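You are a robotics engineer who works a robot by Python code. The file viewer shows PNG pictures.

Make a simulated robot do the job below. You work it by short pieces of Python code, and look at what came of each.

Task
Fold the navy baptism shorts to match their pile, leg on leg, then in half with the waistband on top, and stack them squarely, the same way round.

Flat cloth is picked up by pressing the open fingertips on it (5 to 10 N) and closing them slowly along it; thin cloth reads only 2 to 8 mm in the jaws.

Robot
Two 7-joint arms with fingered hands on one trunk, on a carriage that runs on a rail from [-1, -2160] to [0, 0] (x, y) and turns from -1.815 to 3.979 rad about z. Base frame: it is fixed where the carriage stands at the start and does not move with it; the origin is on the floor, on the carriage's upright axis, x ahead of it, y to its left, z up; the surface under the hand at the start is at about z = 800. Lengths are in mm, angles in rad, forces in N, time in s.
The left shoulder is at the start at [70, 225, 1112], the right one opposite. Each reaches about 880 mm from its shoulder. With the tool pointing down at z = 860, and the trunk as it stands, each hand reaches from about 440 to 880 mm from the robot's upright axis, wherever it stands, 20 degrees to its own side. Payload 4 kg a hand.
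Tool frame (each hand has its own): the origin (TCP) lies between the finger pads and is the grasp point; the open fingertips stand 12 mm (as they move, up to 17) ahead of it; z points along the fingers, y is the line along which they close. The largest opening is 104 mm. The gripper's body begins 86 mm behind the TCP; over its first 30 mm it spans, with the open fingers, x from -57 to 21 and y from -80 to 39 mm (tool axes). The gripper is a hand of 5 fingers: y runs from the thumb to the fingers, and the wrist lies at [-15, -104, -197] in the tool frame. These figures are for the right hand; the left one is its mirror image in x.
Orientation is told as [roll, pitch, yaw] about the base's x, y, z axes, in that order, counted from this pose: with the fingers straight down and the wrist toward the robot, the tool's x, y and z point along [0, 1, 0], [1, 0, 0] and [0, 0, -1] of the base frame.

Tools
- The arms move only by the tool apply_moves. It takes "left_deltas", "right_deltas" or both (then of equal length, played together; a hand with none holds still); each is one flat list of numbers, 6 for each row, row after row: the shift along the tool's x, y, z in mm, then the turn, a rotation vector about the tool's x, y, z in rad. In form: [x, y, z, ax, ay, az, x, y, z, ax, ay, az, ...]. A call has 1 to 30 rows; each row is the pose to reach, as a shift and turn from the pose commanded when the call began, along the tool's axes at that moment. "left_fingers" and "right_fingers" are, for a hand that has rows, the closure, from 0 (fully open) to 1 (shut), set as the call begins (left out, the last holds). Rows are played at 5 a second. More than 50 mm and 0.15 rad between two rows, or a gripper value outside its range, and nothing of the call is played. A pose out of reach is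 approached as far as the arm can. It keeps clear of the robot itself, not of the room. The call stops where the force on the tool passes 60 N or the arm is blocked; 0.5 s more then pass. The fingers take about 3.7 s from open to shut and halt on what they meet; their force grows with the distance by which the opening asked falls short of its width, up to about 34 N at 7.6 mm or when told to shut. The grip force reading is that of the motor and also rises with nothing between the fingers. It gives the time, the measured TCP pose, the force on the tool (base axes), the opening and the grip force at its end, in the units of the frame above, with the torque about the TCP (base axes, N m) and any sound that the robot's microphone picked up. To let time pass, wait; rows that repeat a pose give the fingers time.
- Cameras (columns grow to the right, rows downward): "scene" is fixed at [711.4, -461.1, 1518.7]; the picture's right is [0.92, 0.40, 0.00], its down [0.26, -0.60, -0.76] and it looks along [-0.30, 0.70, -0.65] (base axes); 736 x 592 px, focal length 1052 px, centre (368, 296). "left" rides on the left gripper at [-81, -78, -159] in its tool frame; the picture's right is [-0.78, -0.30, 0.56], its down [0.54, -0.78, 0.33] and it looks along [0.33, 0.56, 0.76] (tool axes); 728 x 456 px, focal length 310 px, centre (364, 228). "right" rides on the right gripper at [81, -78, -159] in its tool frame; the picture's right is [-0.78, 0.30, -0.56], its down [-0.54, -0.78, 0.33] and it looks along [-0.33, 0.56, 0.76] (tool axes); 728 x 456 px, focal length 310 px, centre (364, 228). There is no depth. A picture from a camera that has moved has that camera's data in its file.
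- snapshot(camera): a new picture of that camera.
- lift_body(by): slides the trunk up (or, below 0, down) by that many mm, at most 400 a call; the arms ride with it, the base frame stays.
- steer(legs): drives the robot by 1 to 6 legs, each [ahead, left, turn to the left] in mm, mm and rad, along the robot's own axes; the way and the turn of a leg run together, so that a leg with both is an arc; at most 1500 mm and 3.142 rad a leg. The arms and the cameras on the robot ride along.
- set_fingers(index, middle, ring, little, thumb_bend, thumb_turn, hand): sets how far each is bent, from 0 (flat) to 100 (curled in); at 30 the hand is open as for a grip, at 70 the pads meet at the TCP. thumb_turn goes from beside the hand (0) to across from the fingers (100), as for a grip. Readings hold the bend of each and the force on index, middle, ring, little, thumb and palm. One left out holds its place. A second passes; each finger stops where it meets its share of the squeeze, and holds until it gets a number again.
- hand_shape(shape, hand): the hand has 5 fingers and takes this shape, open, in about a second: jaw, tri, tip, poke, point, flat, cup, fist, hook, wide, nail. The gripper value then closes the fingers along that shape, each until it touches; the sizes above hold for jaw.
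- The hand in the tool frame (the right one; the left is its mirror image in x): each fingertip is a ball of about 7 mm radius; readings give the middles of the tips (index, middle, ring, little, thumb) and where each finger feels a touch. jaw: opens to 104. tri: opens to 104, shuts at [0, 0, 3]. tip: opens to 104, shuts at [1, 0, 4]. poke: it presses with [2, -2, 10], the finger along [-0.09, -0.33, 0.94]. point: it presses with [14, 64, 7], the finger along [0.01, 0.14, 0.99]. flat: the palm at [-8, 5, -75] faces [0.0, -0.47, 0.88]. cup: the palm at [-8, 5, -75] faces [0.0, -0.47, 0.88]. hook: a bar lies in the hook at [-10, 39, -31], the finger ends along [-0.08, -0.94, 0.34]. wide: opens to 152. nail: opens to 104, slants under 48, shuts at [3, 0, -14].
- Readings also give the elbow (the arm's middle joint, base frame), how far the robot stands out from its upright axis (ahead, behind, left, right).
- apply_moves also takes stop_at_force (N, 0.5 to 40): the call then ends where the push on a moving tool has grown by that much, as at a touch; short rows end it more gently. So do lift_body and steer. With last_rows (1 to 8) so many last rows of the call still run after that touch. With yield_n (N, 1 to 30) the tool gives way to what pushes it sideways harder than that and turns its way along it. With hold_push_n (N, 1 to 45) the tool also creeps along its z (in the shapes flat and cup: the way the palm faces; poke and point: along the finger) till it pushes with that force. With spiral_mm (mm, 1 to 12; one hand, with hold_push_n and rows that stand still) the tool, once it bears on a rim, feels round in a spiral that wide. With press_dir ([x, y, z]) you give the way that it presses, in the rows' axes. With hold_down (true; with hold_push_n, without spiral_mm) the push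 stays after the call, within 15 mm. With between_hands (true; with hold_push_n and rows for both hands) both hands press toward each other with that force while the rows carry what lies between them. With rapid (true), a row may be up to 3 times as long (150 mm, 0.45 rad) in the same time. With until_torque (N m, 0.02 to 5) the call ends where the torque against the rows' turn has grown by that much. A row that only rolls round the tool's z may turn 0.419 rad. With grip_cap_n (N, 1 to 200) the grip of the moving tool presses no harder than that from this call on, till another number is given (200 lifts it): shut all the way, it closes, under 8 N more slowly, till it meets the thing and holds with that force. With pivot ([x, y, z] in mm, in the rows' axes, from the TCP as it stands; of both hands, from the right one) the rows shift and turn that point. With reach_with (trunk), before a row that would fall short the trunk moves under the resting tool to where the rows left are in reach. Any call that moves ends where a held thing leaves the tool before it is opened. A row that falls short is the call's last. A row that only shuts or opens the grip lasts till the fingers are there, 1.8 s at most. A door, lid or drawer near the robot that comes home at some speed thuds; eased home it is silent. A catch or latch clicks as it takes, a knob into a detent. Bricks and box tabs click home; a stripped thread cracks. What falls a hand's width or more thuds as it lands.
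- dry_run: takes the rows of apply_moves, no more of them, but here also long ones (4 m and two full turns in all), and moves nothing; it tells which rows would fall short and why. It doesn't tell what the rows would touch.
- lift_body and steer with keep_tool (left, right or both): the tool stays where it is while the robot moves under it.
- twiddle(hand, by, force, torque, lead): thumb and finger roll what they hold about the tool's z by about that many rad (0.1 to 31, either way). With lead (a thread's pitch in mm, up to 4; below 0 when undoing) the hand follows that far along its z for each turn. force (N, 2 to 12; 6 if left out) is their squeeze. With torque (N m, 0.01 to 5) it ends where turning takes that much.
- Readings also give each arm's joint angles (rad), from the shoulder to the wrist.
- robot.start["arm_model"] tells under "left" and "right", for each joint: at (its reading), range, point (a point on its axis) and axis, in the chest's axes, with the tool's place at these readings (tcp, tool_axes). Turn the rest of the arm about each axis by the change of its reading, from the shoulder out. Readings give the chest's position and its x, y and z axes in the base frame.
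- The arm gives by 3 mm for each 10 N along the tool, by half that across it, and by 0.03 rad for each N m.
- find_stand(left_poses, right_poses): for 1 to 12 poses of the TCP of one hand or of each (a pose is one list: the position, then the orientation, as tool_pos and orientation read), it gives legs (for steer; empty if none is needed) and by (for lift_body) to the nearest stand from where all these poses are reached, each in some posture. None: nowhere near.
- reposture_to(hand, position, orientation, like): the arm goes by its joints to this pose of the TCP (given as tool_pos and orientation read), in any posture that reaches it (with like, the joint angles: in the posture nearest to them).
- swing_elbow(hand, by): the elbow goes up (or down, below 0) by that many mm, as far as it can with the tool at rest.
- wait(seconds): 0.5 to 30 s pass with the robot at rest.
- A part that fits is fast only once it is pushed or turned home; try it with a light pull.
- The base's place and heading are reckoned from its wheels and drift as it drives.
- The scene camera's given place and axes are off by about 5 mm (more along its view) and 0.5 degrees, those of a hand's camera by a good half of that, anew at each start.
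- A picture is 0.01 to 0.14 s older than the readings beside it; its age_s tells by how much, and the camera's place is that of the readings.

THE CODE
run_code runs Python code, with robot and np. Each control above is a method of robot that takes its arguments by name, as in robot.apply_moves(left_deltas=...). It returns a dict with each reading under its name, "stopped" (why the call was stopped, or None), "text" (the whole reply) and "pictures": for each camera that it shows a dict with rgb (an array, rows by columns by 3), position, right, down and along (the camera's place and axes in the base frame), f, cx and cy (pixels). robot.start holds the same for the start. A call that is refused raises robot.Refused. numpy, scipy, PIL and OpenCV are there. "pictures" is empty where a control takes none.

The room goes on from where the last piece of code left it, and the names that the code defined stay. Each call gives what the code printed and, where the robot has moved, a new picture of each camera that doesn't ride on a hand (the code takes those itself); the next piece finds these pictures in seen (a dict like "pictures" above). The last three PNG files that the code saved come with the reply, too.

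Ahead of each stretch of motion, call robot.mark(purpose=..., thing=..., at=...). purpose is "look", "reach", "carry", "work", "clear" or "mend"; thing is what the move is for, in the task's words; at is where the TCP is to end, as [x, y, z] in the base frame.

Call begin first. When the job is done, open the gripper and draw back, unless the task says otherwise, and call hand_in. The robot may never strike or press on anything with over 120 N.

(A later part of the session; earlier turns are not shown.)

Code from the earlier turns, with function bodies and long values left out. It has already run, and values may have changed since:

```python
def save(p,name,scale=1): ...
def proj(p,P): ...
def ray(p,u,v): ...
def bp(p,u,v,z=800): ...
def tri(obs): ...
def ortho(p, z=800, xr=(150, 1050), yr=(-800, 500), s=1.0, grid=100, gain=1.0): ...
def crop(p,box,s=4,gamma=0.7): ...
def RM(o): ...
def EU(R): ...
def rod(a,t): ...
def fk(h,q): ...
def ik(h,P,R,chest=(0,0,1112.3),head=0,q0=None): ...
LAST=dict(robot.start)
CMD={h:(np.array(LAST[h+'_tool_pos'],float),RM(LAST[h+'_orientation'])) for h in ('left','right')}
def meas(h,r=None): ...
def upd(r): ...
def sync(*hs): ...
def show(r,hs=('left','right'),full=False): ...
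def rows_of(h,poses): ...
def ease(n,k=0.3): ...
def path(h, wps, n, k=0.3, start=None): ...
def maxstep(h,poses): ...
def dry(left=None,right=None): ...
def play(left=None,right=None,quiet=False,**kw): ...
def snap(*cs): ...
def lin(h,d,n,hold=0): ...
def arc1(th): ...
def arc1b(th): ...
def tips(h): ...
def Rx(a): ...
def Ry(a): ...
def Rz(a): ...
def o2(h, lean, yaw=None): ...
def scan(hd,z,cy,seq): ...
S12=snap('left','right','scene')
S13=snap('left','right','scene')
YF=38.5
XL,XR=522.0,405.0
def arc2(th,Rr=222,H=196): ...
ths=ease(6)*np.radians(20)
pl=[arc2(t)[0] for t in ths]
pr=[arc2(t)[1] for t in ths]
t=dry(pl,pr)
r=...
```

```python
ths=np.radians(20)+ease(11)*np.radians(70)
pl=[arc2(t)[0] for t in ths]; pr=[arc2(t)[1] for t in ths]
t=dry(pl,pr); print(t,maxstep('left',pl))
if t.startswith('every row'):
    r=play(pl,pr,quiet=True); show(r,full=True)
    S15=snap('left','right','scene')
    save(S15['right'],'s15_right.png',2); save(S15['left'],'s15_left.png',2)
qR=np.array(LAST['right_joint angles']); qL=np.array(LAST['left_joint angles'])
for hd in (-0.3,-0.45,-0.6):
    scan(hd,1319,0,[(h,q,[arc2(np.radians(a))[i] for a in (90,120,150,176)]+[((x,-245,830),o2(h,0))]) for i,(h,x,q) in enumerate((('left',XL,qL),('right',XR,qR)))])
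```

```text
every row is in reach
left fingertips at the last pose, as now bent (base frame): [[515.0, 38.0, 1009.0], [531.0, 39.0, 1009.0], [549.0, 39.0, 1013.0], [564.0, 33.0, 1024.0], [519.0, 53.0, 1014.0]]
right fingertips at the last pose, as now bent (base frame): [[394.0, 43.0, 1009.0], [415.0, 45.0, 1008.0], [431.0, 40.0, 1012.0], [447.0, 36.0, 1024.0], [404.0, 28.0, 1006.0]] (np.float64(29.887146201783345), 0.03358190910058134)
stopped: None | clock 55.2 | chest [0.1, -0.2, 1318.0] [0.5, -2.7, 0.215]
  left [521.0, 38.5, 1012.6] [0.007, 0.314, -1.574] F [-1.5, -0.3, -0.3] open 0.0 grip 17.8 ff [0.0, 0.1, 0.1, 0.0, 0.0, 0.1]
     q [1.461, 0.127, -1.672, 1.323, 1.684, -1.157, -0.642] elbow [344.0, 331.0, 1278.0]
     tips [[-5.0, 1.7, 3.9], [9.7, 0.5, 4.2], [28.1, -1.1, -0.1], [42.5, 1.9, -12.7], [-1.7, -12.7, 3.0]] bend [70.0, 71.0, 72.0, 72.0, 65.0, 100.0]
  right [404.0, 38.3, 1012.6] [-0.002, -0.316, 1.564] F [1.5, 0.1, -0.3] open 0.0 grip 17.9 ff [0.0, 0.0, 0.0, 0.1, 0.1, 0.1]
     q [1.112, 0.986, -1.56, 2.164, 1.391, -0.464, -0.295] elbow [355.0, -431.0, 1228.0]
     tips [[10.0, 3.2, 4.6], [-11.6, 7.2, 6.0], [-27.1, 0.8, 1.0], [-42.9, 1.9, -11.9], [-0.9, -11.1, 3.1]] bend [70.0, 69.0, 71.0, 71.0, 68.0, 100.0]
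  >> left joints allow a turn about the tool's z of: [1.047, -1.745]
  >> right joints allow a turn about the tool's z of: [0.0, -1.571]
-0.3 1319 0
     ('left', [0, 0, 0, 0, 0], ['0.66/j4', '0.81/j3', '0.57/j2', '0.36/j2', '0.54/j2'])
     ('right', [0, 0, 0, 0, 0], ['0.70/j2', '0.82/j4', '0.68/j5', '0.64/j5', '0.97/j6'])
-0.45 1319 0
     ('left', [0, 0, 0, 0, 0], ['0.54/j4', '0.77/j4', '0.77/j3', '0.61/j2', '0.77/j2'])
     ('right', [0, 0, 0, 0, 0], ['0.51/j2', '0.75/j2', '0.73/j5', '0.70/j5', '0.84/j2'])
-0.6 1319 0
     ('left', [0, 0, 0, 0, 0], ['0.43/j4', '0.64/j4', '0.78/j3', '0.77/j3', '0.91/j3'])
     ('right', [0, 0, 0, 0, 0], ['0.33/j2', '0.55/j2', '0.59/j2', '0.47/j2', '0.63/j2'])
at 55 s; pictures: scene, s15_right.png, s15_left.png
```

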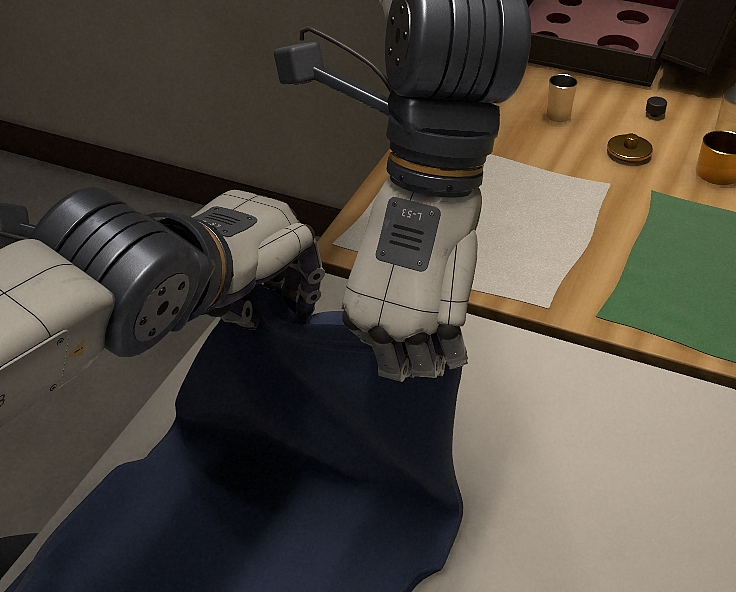

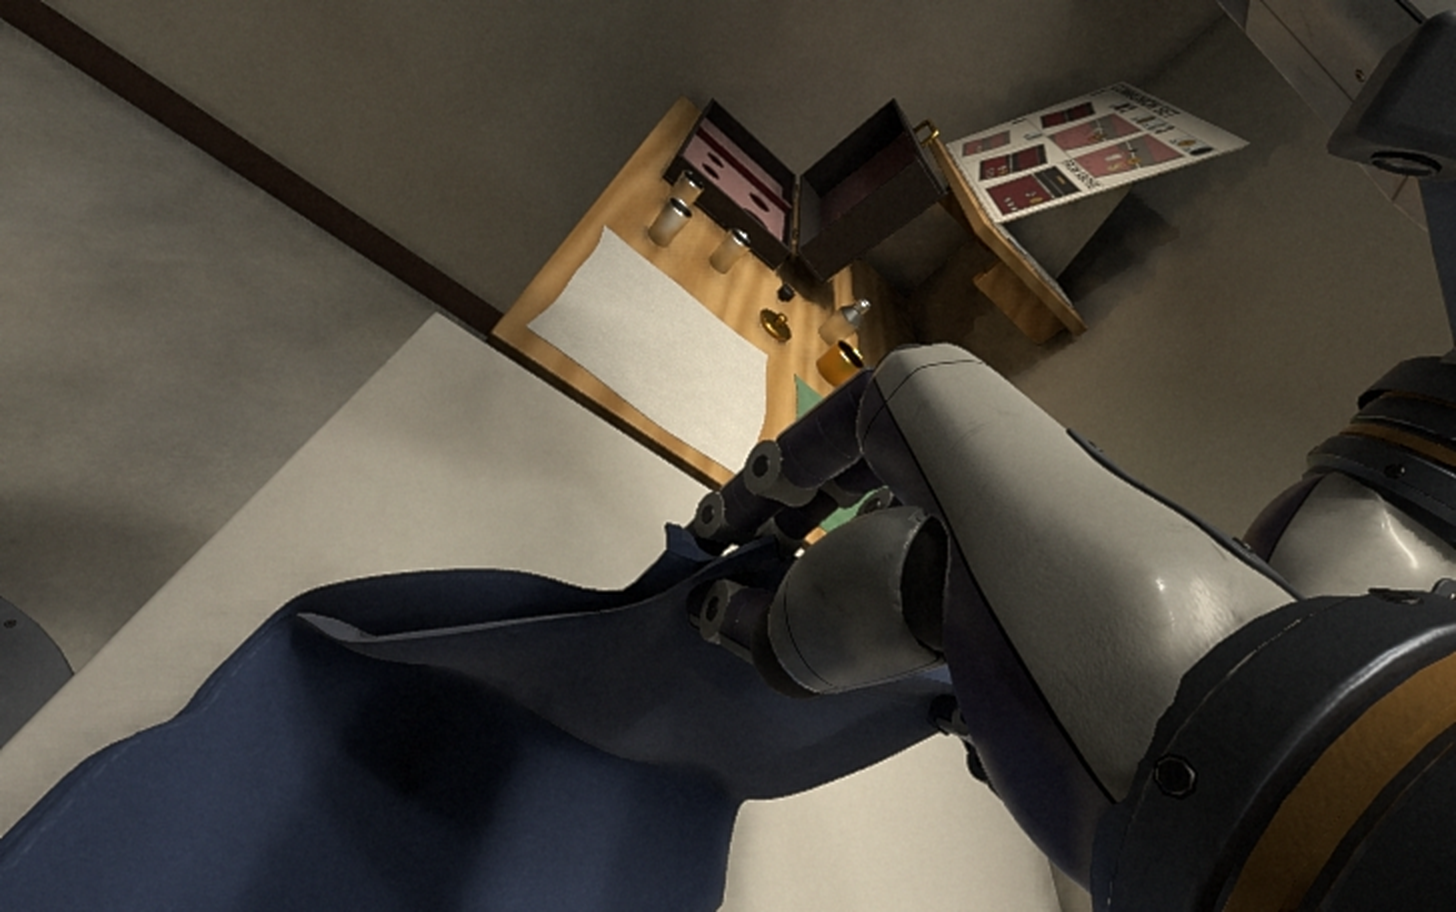

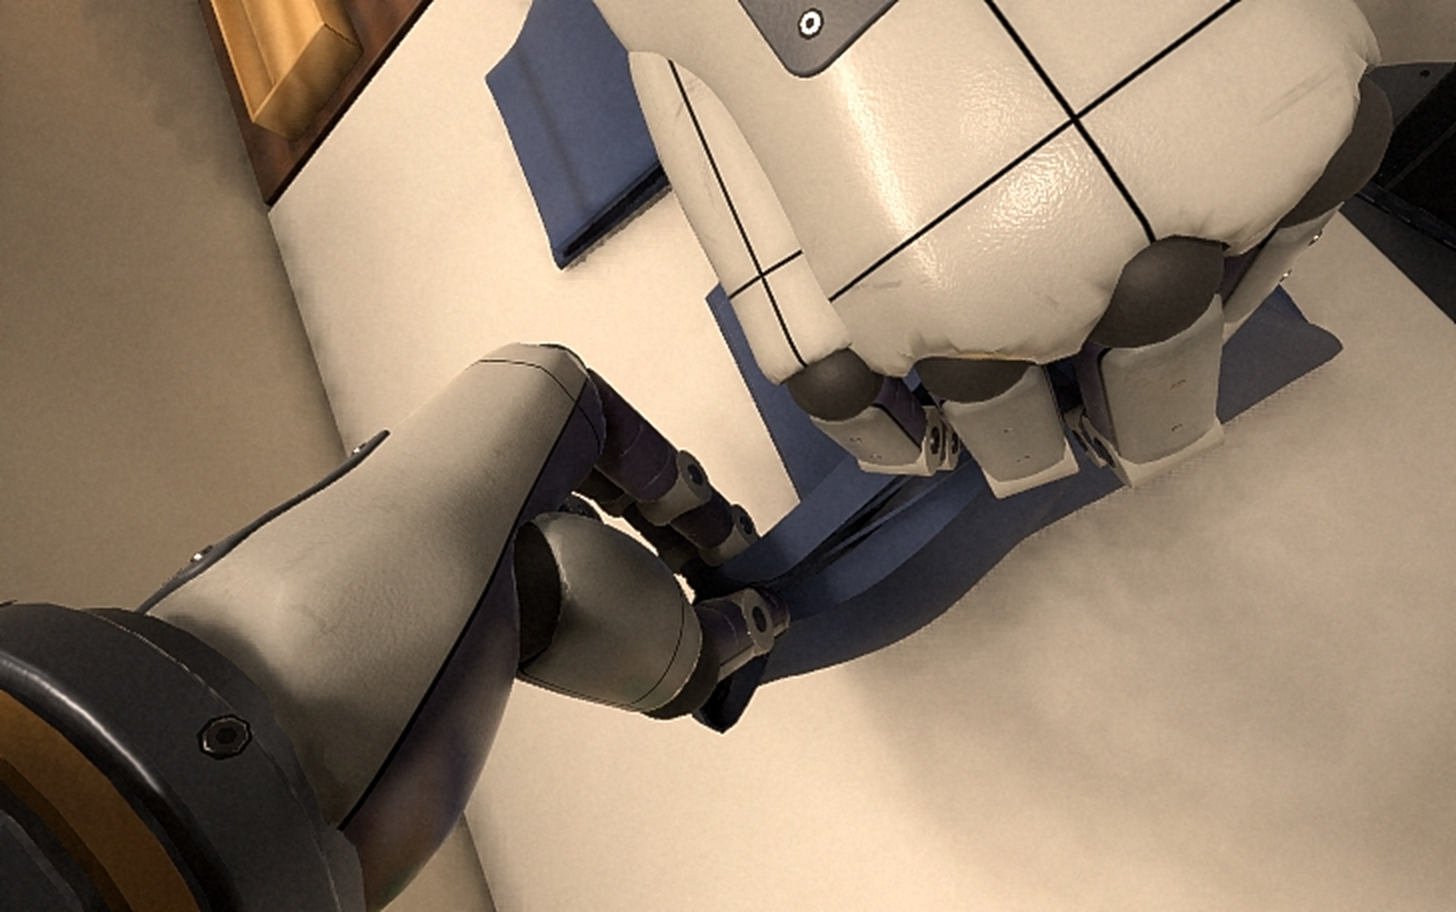

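```python
r=upd(robot.steer(legs=[[0,0,-0.54]],keep_tool='both')); show(r); sync(); print(r['chest axes'])
XL,XR=521.5,405.0
ths=np.radians(90)+ease(14)*np.radians(76)
pl=[arc2(t)[0] for t in ths]; pr=[arc2(t)[1] for t in ths]
print(np.round(pl[-1][0])); print(dry(pl,pr),maxstep('left',pl))
S16=snap('left','right','scene')
save(S16['right'],'s16_right.png',2); save(S16['left'],'s16_left.png',2)
```

```text
stopped: None | clock 60.3 | chest [0.3, 0.3, 1315.1] [-2.2, -2.1, -0.321]
  left [521.3, 40.0, 1012.9] [0.007, 0.309, -1.573] F [-1.4, -0.2, -0.5] open 0.0 grip 18.4 ff [0.0, 0.0, 0.0, 0.0, 0.0, 0.0]
     q [1.524, 0.939, -1.761, 1.881, 1.578, -1.04, -0.339] elbow [425.0, 373.0, 1301.0]
  right [403.8, 39.7, 1012.3] [-0.004, -0.314, 1.566] F [1.1, -0.2, -0.5] open 0.0 grip 18.1 ff [0.0, 0.0, 0.1, 0.0, 0.1, 0.1]
     q [1.166, 0.276, -1.548, 1.721, 1.733, -0.71, -0.71] elbow [263.0, -402.0, 1185.0]
[[0.9492, -0.3148, -0.0001], [0.3148, 0.9492, -0.0004], [0.0002, 0.0003, 1.0]]
[ 522. -171.  863.]
every row is in reach
left fingertips at the last pose, as now bent (base frame): [[516.0, -171.0, 859.0], [531.0, -170.0, 859.0], [549.0, -170.0, 864.0], [564.0, -179.0, 872.0], [519.0, -158.0, 867.0]]
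right fingertips at the last pose, as now bent (base frame): [[397.0, -166.0, 861.0], [419.0, -165.0, 860.0], [432.0, -171.0, 863.0], [448.0, -176.0, 874.0], [406.0, -179.0, 855.0]] (np.float64(25.337630368363584), 0.028647424498047004)
at 61 s; pictures: scene, s16_right.png, s16_left.png
```

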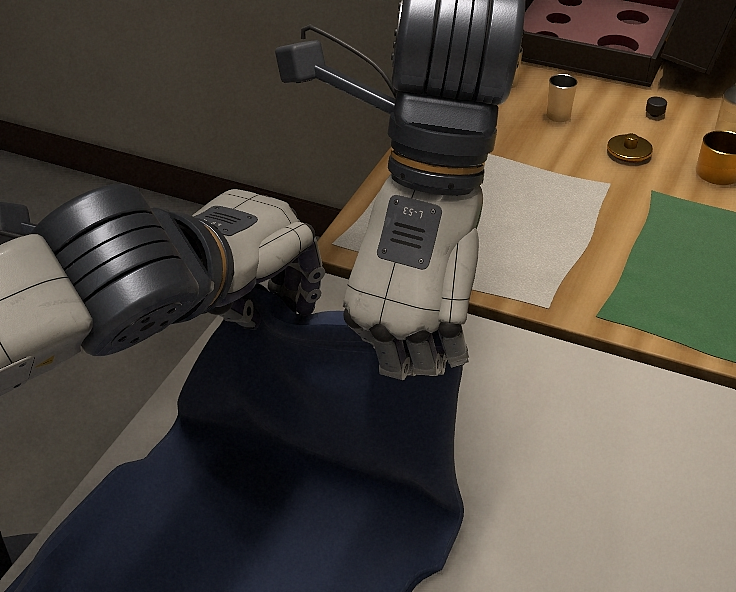

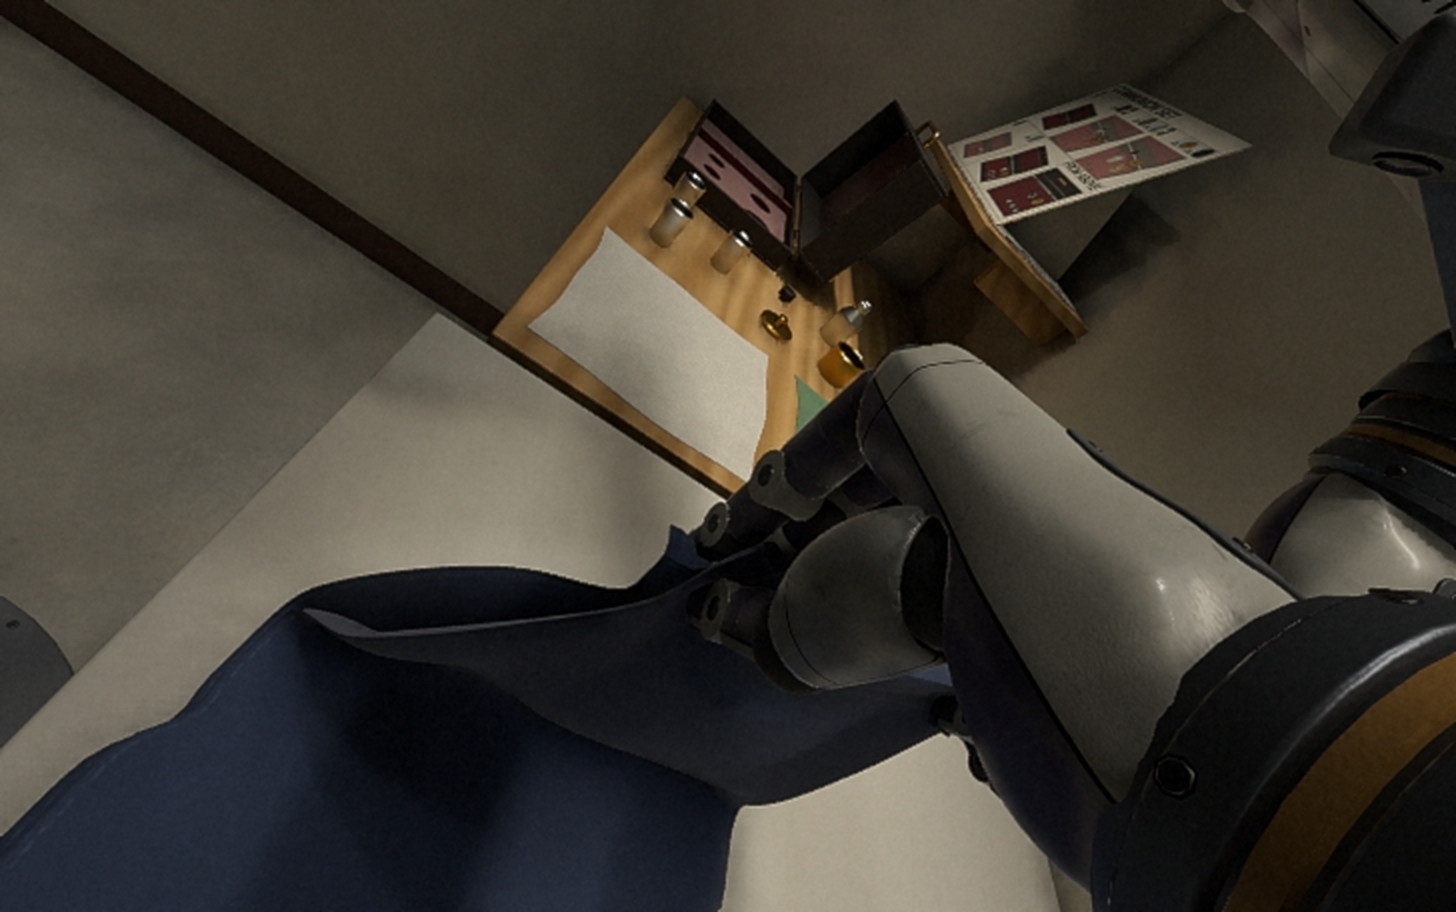

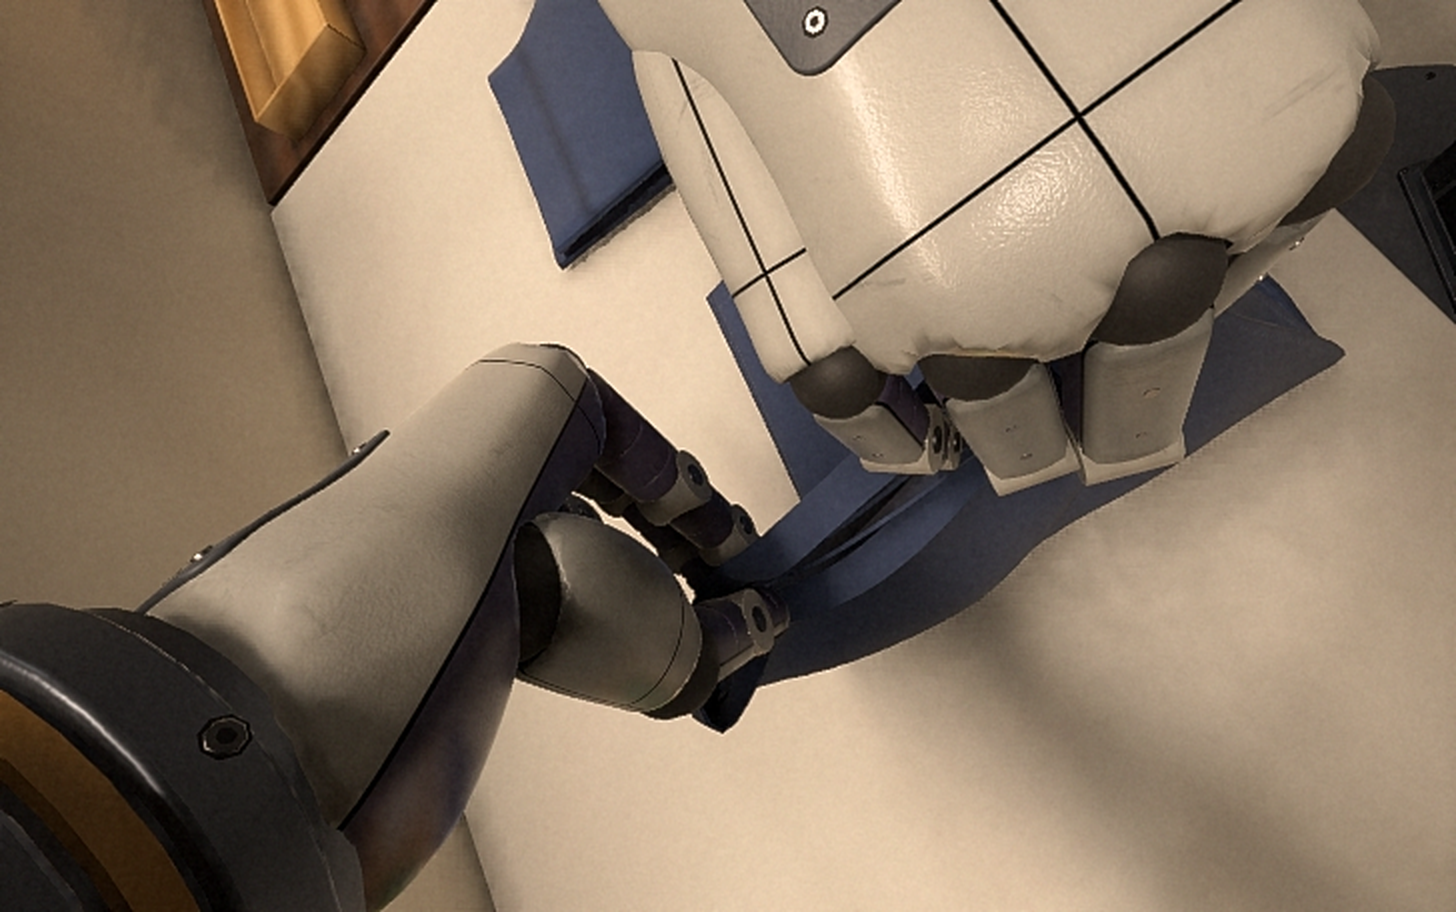

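```python
r=play(pl,pr,quiet=True); show(r,full=True)
S17=snap('left','right','scene')
save(S17['right'],'s17_right.png',2); save(S17['left'],'s17_left.png',2)
ortho(S17['right'],z=803,xr=(220,620),yr=(-300,150),s=3,grid=50,gain=1.8).save('c2.png')
```

```text
stopped: None | clock 63.8 | chest [0.1, -0.1, 1315.2] [-2.2, -2.1, -0.323]
  left [521.3, -171.1, 862.8] [0.002, 0.56, -1.571] F [-0.8, 0.0, -0.1] open 0.0 grip 18.3 ff [0.1, 0.0, 0.0, 0.0, 0.1, 0.0]
     q [1.276, 0.07, -1.841, 1.016, 1.482, -1.091, -0.251] elbow [446.0, 93.0, 1211.0]
     tips [[-4.9, 1.9, 5.1], [12.4, -0.1, 3.4], [28.1, -1.1, -0.1], [42.5, 1.9, -12.7], [-1.7, -12.7, 3.0]] bend [70.0, 72.0, 72.0, 72.0, 67.0, 100.0]
  right [404.6, -171.2, 863.3] [-0.002, -0.557, 1.573] F [0.7, -0.1, 0.1] open 0.0 grip 18.0 ff [0.1, 0.0, 0.1, 0.1, 0.1, 0.0]
     q [0.728, 0.559, -1.234, 1.253, 2.26, -1.117, -1.796] elbow [137.0, -455.0, 1097.0]
     tips [[7.3, 2.5, 4.1], [-14.2, 3.6, 5.9], [-27.5, -0.7, 0.2], [-42.9, 1.9, -11.9], [-0.9, -11.1, 3.1]] bend [68.0, 70.0, 72.0, 71.0, 69.0, 100.0]
  >> left joints allow a turn about the tool's z of: [0.524, -1.571]
  >> right joints allow a turn about the tool's z of: [1.047, -1.571]
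at 64 s; pictures: scene, s17_right.png, s17_left.png, c2.png
```

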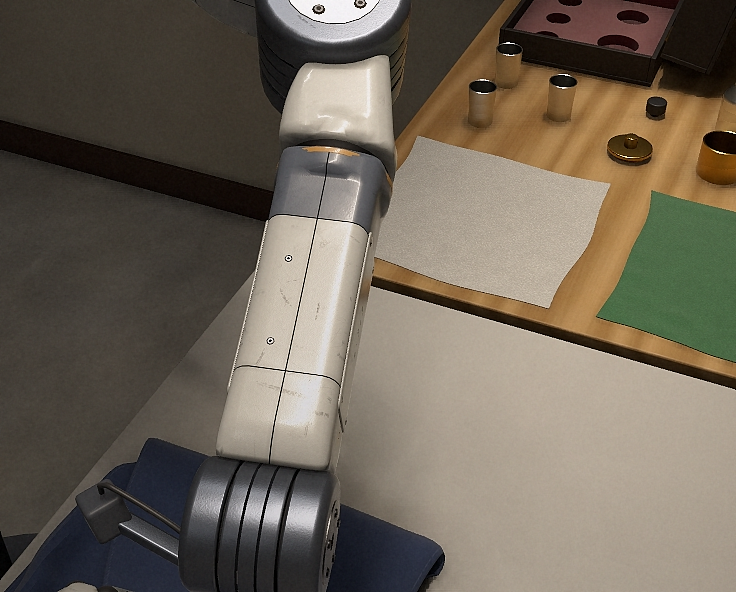

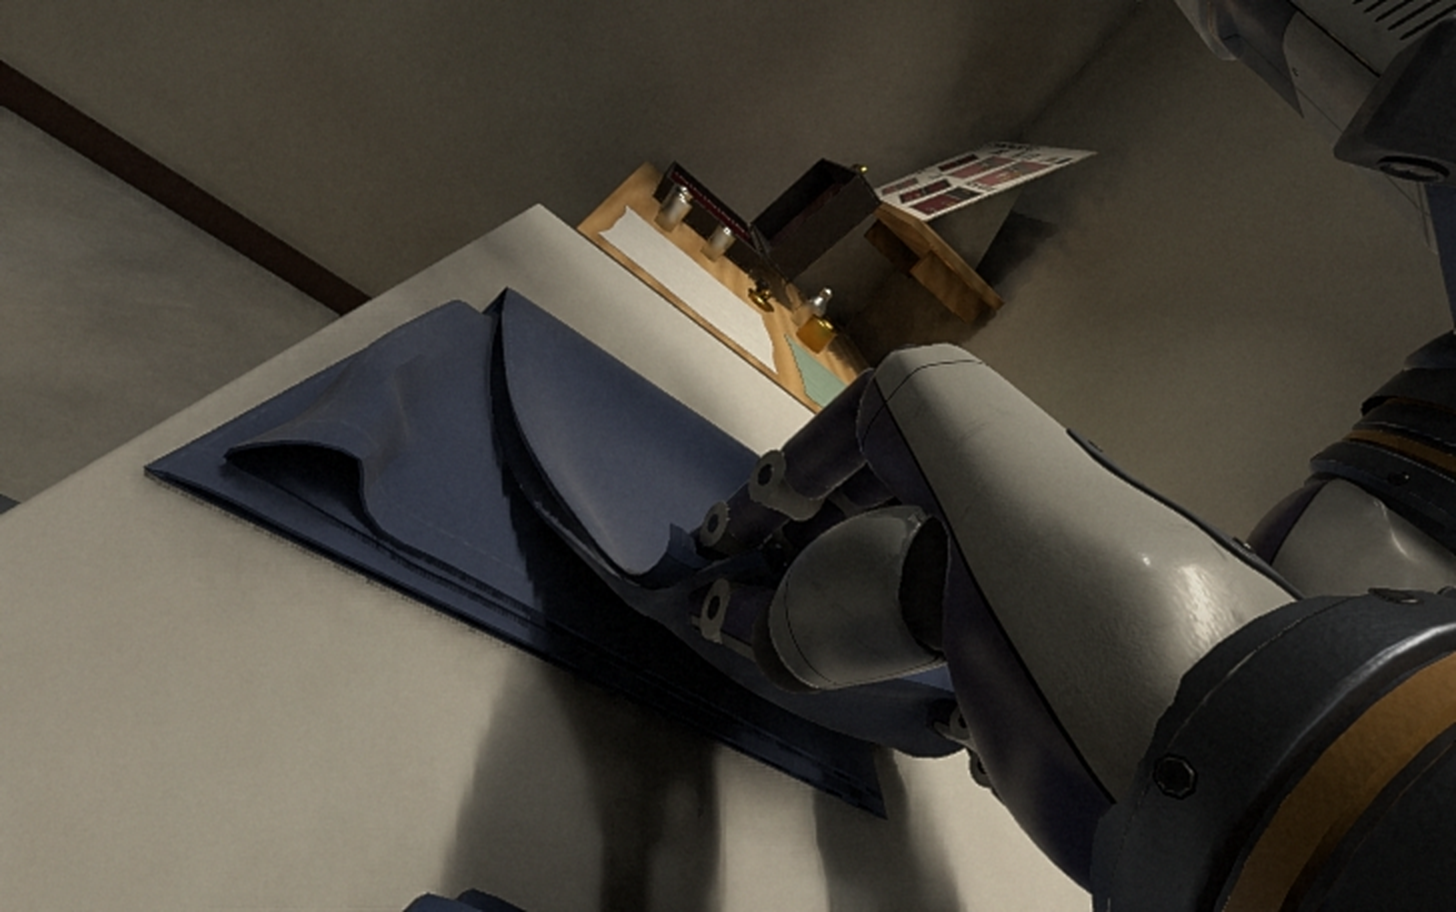

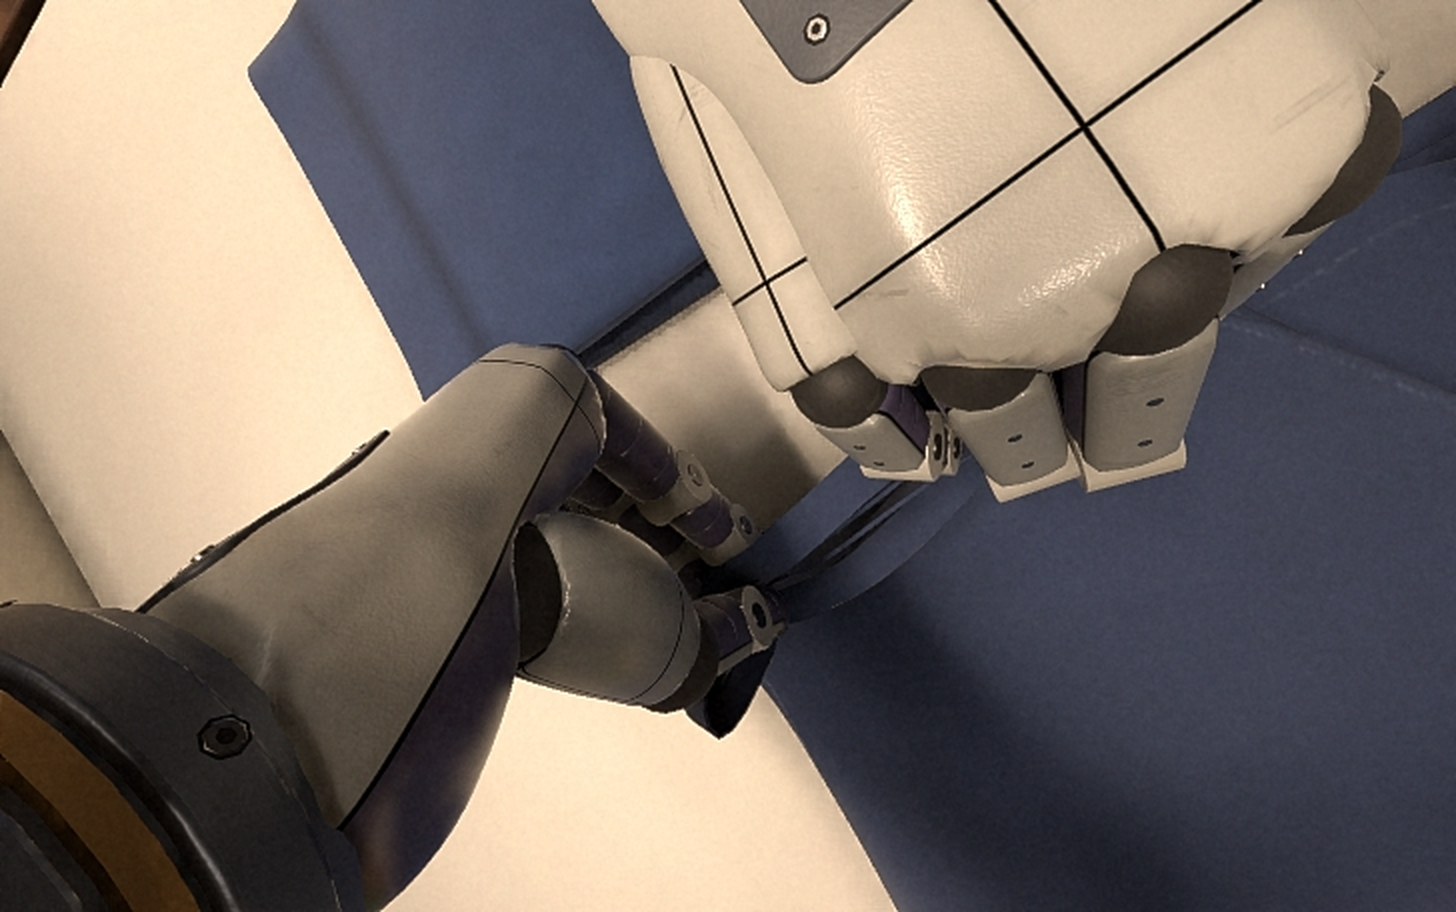

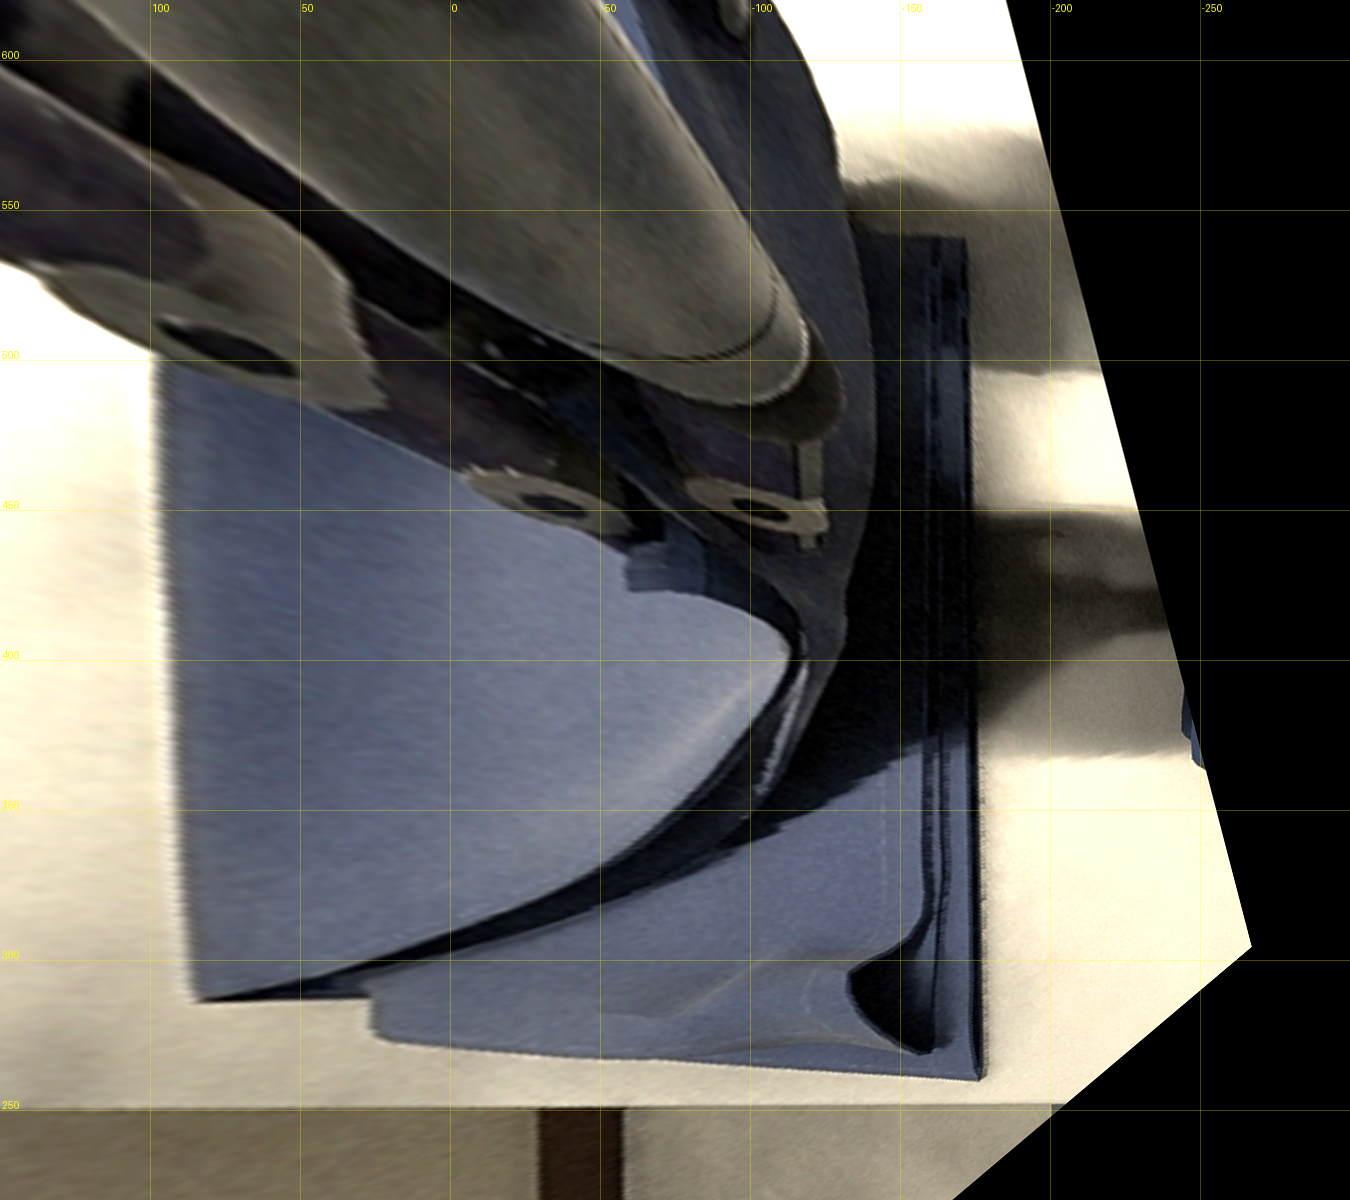

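```python
print(tri([(S17['scene'],151,439),(S17['right'],507/2,290/2)]))
for z in (805,815,825): print(z,bp(S17['scene'],151,439,z),bp(S17['scene'],441,547,z))
ortho(S17['scene'],z=815,xr=(200,650),yr=(-200,200),s=3,grid=50,gain=1.6).save('c3.png')
crop(S17['right'],(60,130,360,400),4,0.45).save('c1.png')
```

```text
(array([291.65026528,  30.967742  , 821.98411016]), [array([0.6, 0.7]), array([-0.2, -0.7])])
805 [280.44492482  43.45208006 805.        ] [560.56856427  37.44775697 805.        ]
815 [286.4832473   36.38255393 815.        ] [562.68193734  30.46236034 815.        ]
825 [292.52156978  29.3130278  825.        ] [564.7953104   23.47696372 825.        ]
at 64 s; pictures: c3.png, c1.png
```

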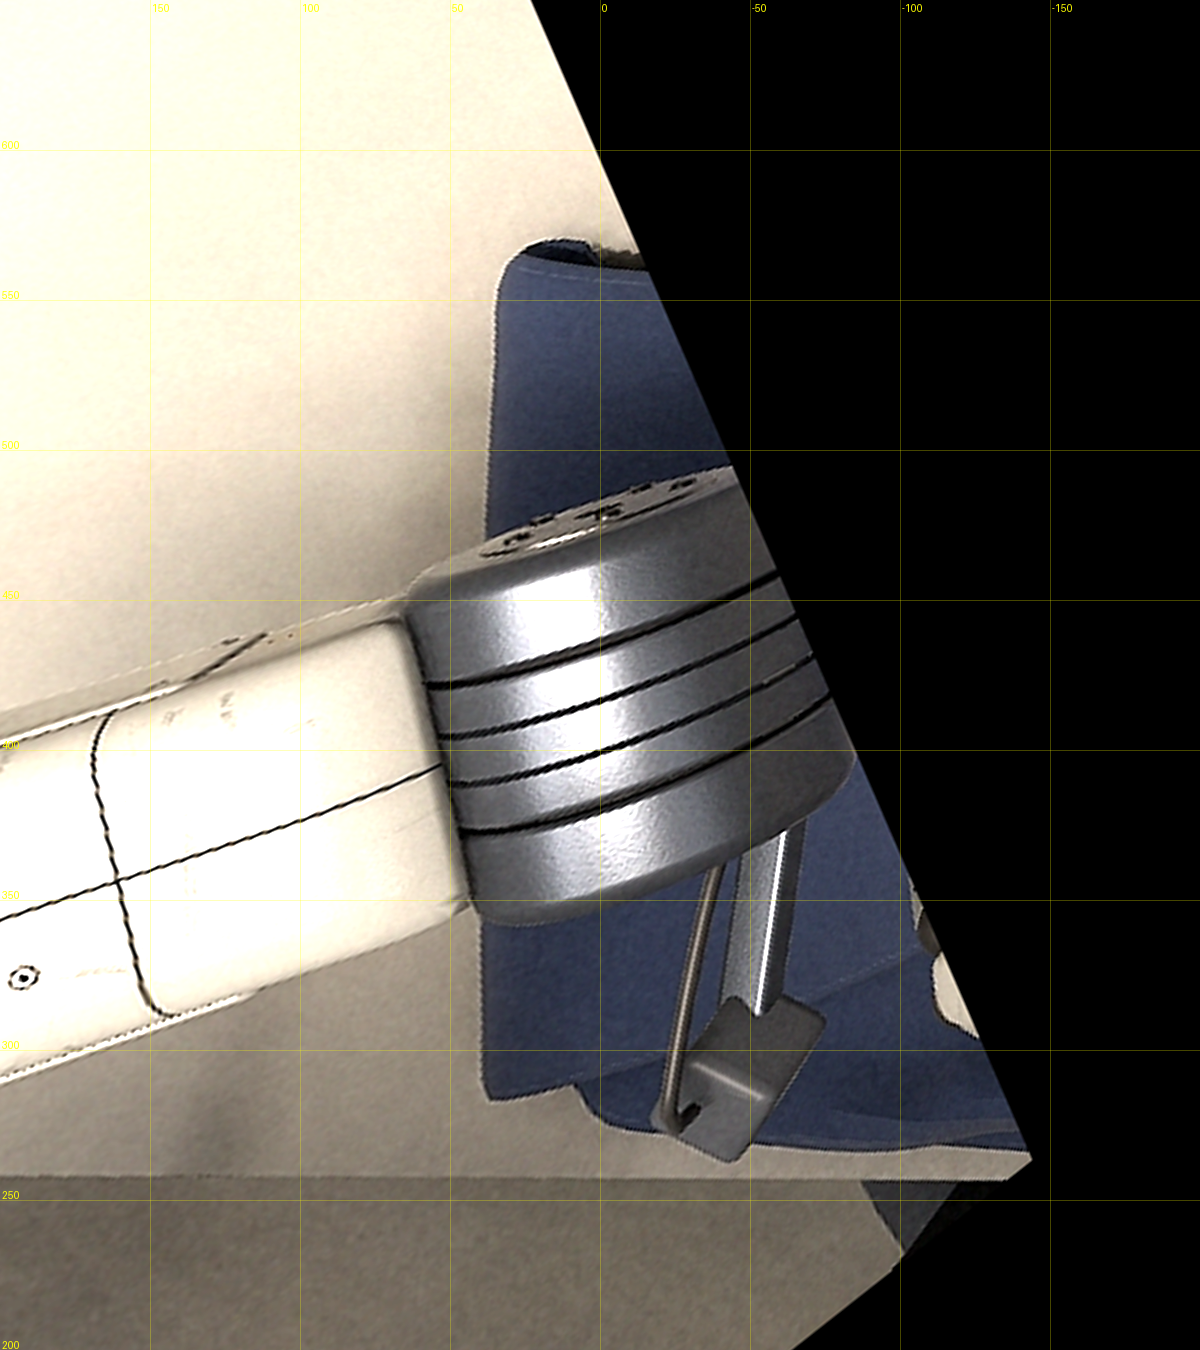

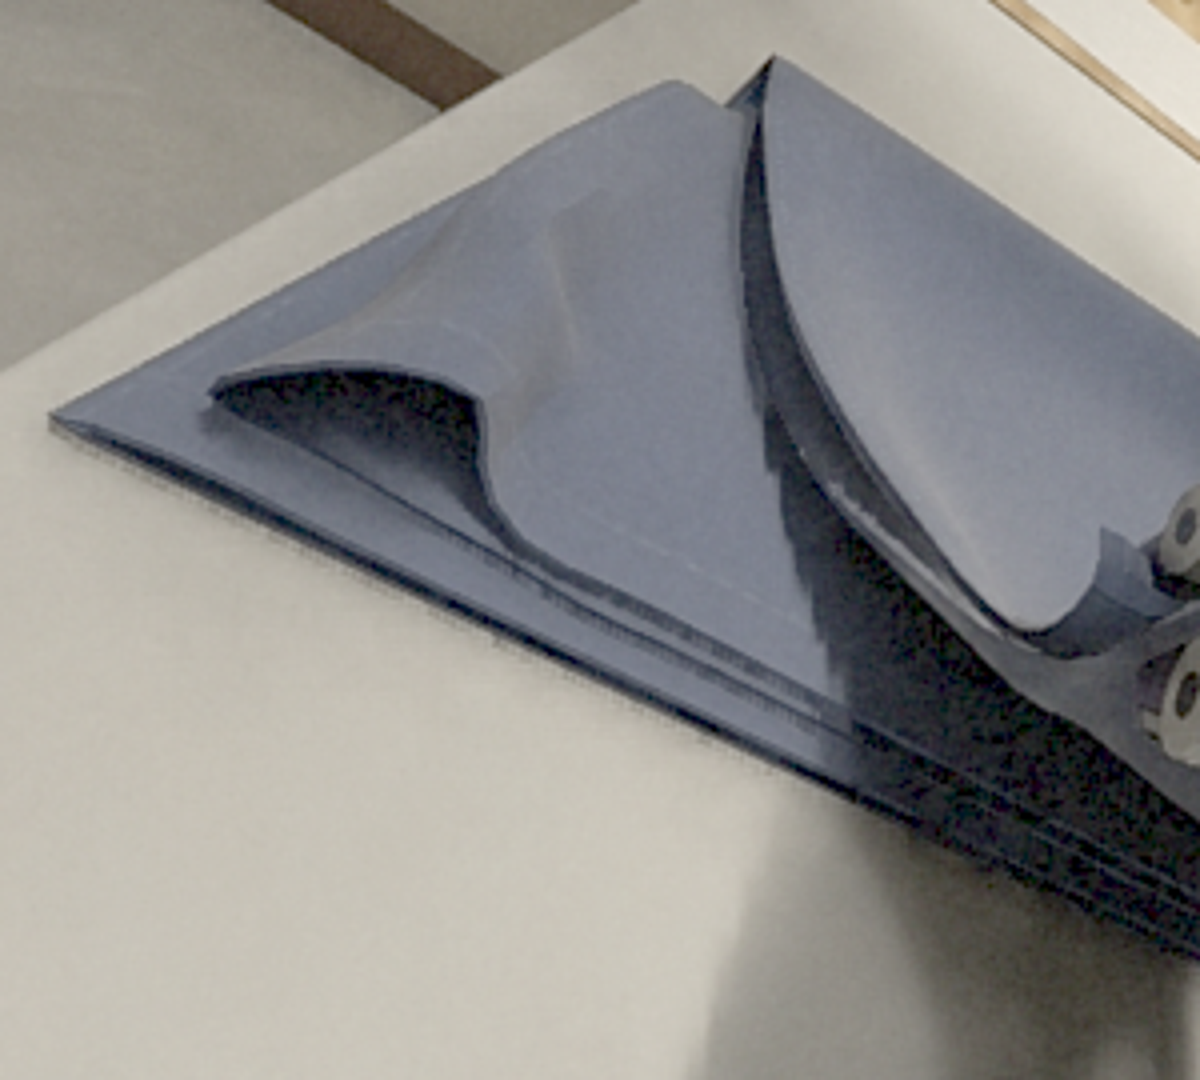

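```python
pl=path('left',[((XL,-176,837),o2('left',0.56))],3)
pr=path('right',[((XR,-176,837),o2('right',0.56))],3)
r=play(pl,pr,quiet=True); show(r)
robot.mark(purpose='work',thing='navy shorts: let go and turn the waistband edge flat',at=[405,-194,832])
pl=path('left',[((XL,-182,836),o2('left',0.33)),((XL,-194,833),o2('left',0.0))],9,k=0.2)
pr=path('right',[((XR,-182,836),o2('right',0.33)),((XR,-194,833),o2('right',0.0))],9,k=0.2)
t=dry(pl,pr); print(t)
if t.startswith('every row'):
    r=play(pl,pr,left_fingers=0.55,right_fingers=0.55,quiet=True); show(r)
    print(tips('left'),tips('right'))
    S18=snap('left','right','scene')
    save(S18['right'],'s18_right.png',2); save(S18['left'],'s18_left.png',2)
    crop(S18['right'],(200,180,500,430),4,0.45).save('c1.png')
```

```text
stopped: None | clock 65.0 | chest [-0.3, -0.2, 1315.2] [-2.2, -2.1, -0.323]
  left [520.9, -176.7, 837.0] [0.0, 0.56, -1.571] F [-0.9, -0.5, 0.8] open 0.0 grip 17.9 ff [0.0, 0.1, 0.0, 0.0, 0.1, 0.1]
     q [1.222, 0.023, -1.84, 0.915, 1.471, -1.063, -0.297] elbow [435.0, 81.0, 1193.9]
  right [404.5, -176.3, 837.8] [-0.002, -0.557, 1.571] F [0.8, -0.8, 1.1] open 0.0 grip 17.6 ff [0.0, 0.0, 0.0, 0.1, 0.0, 0.1]
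     q [0.7, 0.518, -1.222, 1.154, 2.257, -1.152, -1.864] elbow [139.0, -444.0, 1087.0]
  >> left joints allow a turn about the tool's z of: [0.524, -1.571]
  >> right joints allow a turn about the tool's z of: [1.745, -1.571]
every row is in reach
left fingertips at the last pose, as now bent (base frame): [[515.0, -196.0, 829.0], [533.0, -194.0, 829.0], [549.0, -193.0, 833.0], [564.0, -196.0, 845.0], [519.0, -181.0, 830.0]]
right fingertips at the last pose, as now bent (base frame): [[397.0, -191.0, 829.0], [419.0, -190.0, 827.0], [432.0, -194.0, 833.0], [448.0, -192.0, 845.0], [406.0, -205.0, 830.0]]
stopped: None | clock 67.3 | chest [-0.1, -0.1, 1314.4] [-2.2, -2.1, -0.323]
  left [520.6, -194.2, 833.3] [0.002, 0.0, -1.567] F [-0.2, -0.2, 0.0] open 46.6 grip 0.1 ff [0.1, 0.1, 0.1, 0.1, 0.0, 0.0]
     q [1.089, 0.333, -1.686, 1.222, 1.499, -0.562, -0.454] elbow [441.0, 188.0, 1161.0]
  right [405.4, -194.8, 833.0] [-0.002, 0.002, 1.571] F [0.0, 0.0, -0.1] open 47.7 grip 0.1 ff [0.1, 0.1, 0.0, 0.0, 0.0, 0.0]
     q [0.963, 0.571, -1.548, 1.48, 1.71, -0.904, -1.22] elbow [175.0, -471.0, 1145.0]
  >> left joints allow a turn about the tool's z of: [1.047, 0.0]
  >> right joints allow a turn about the tool's z of: [3.142, -1.571]
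[[ 514.2 -225.8  829.6]
 [ 531.7 -225.   829.4]
 [ 547.9 -225.6  833.2]
 [ 563.9 -227.1  845.7]
 [ 520.8 -163.6  830. ]] [[ 399.3 -163.8  828.8]
 [ 416.1 -163.2  829.1]
 [ 432.3 -163.7  832.8]
 [ 447.3 -161.8  844.6]
 [ 405.2 -226.9  829.9]]
at 67 s; pictures: scene, s18_right.png, s18_left.png, c1.png
```

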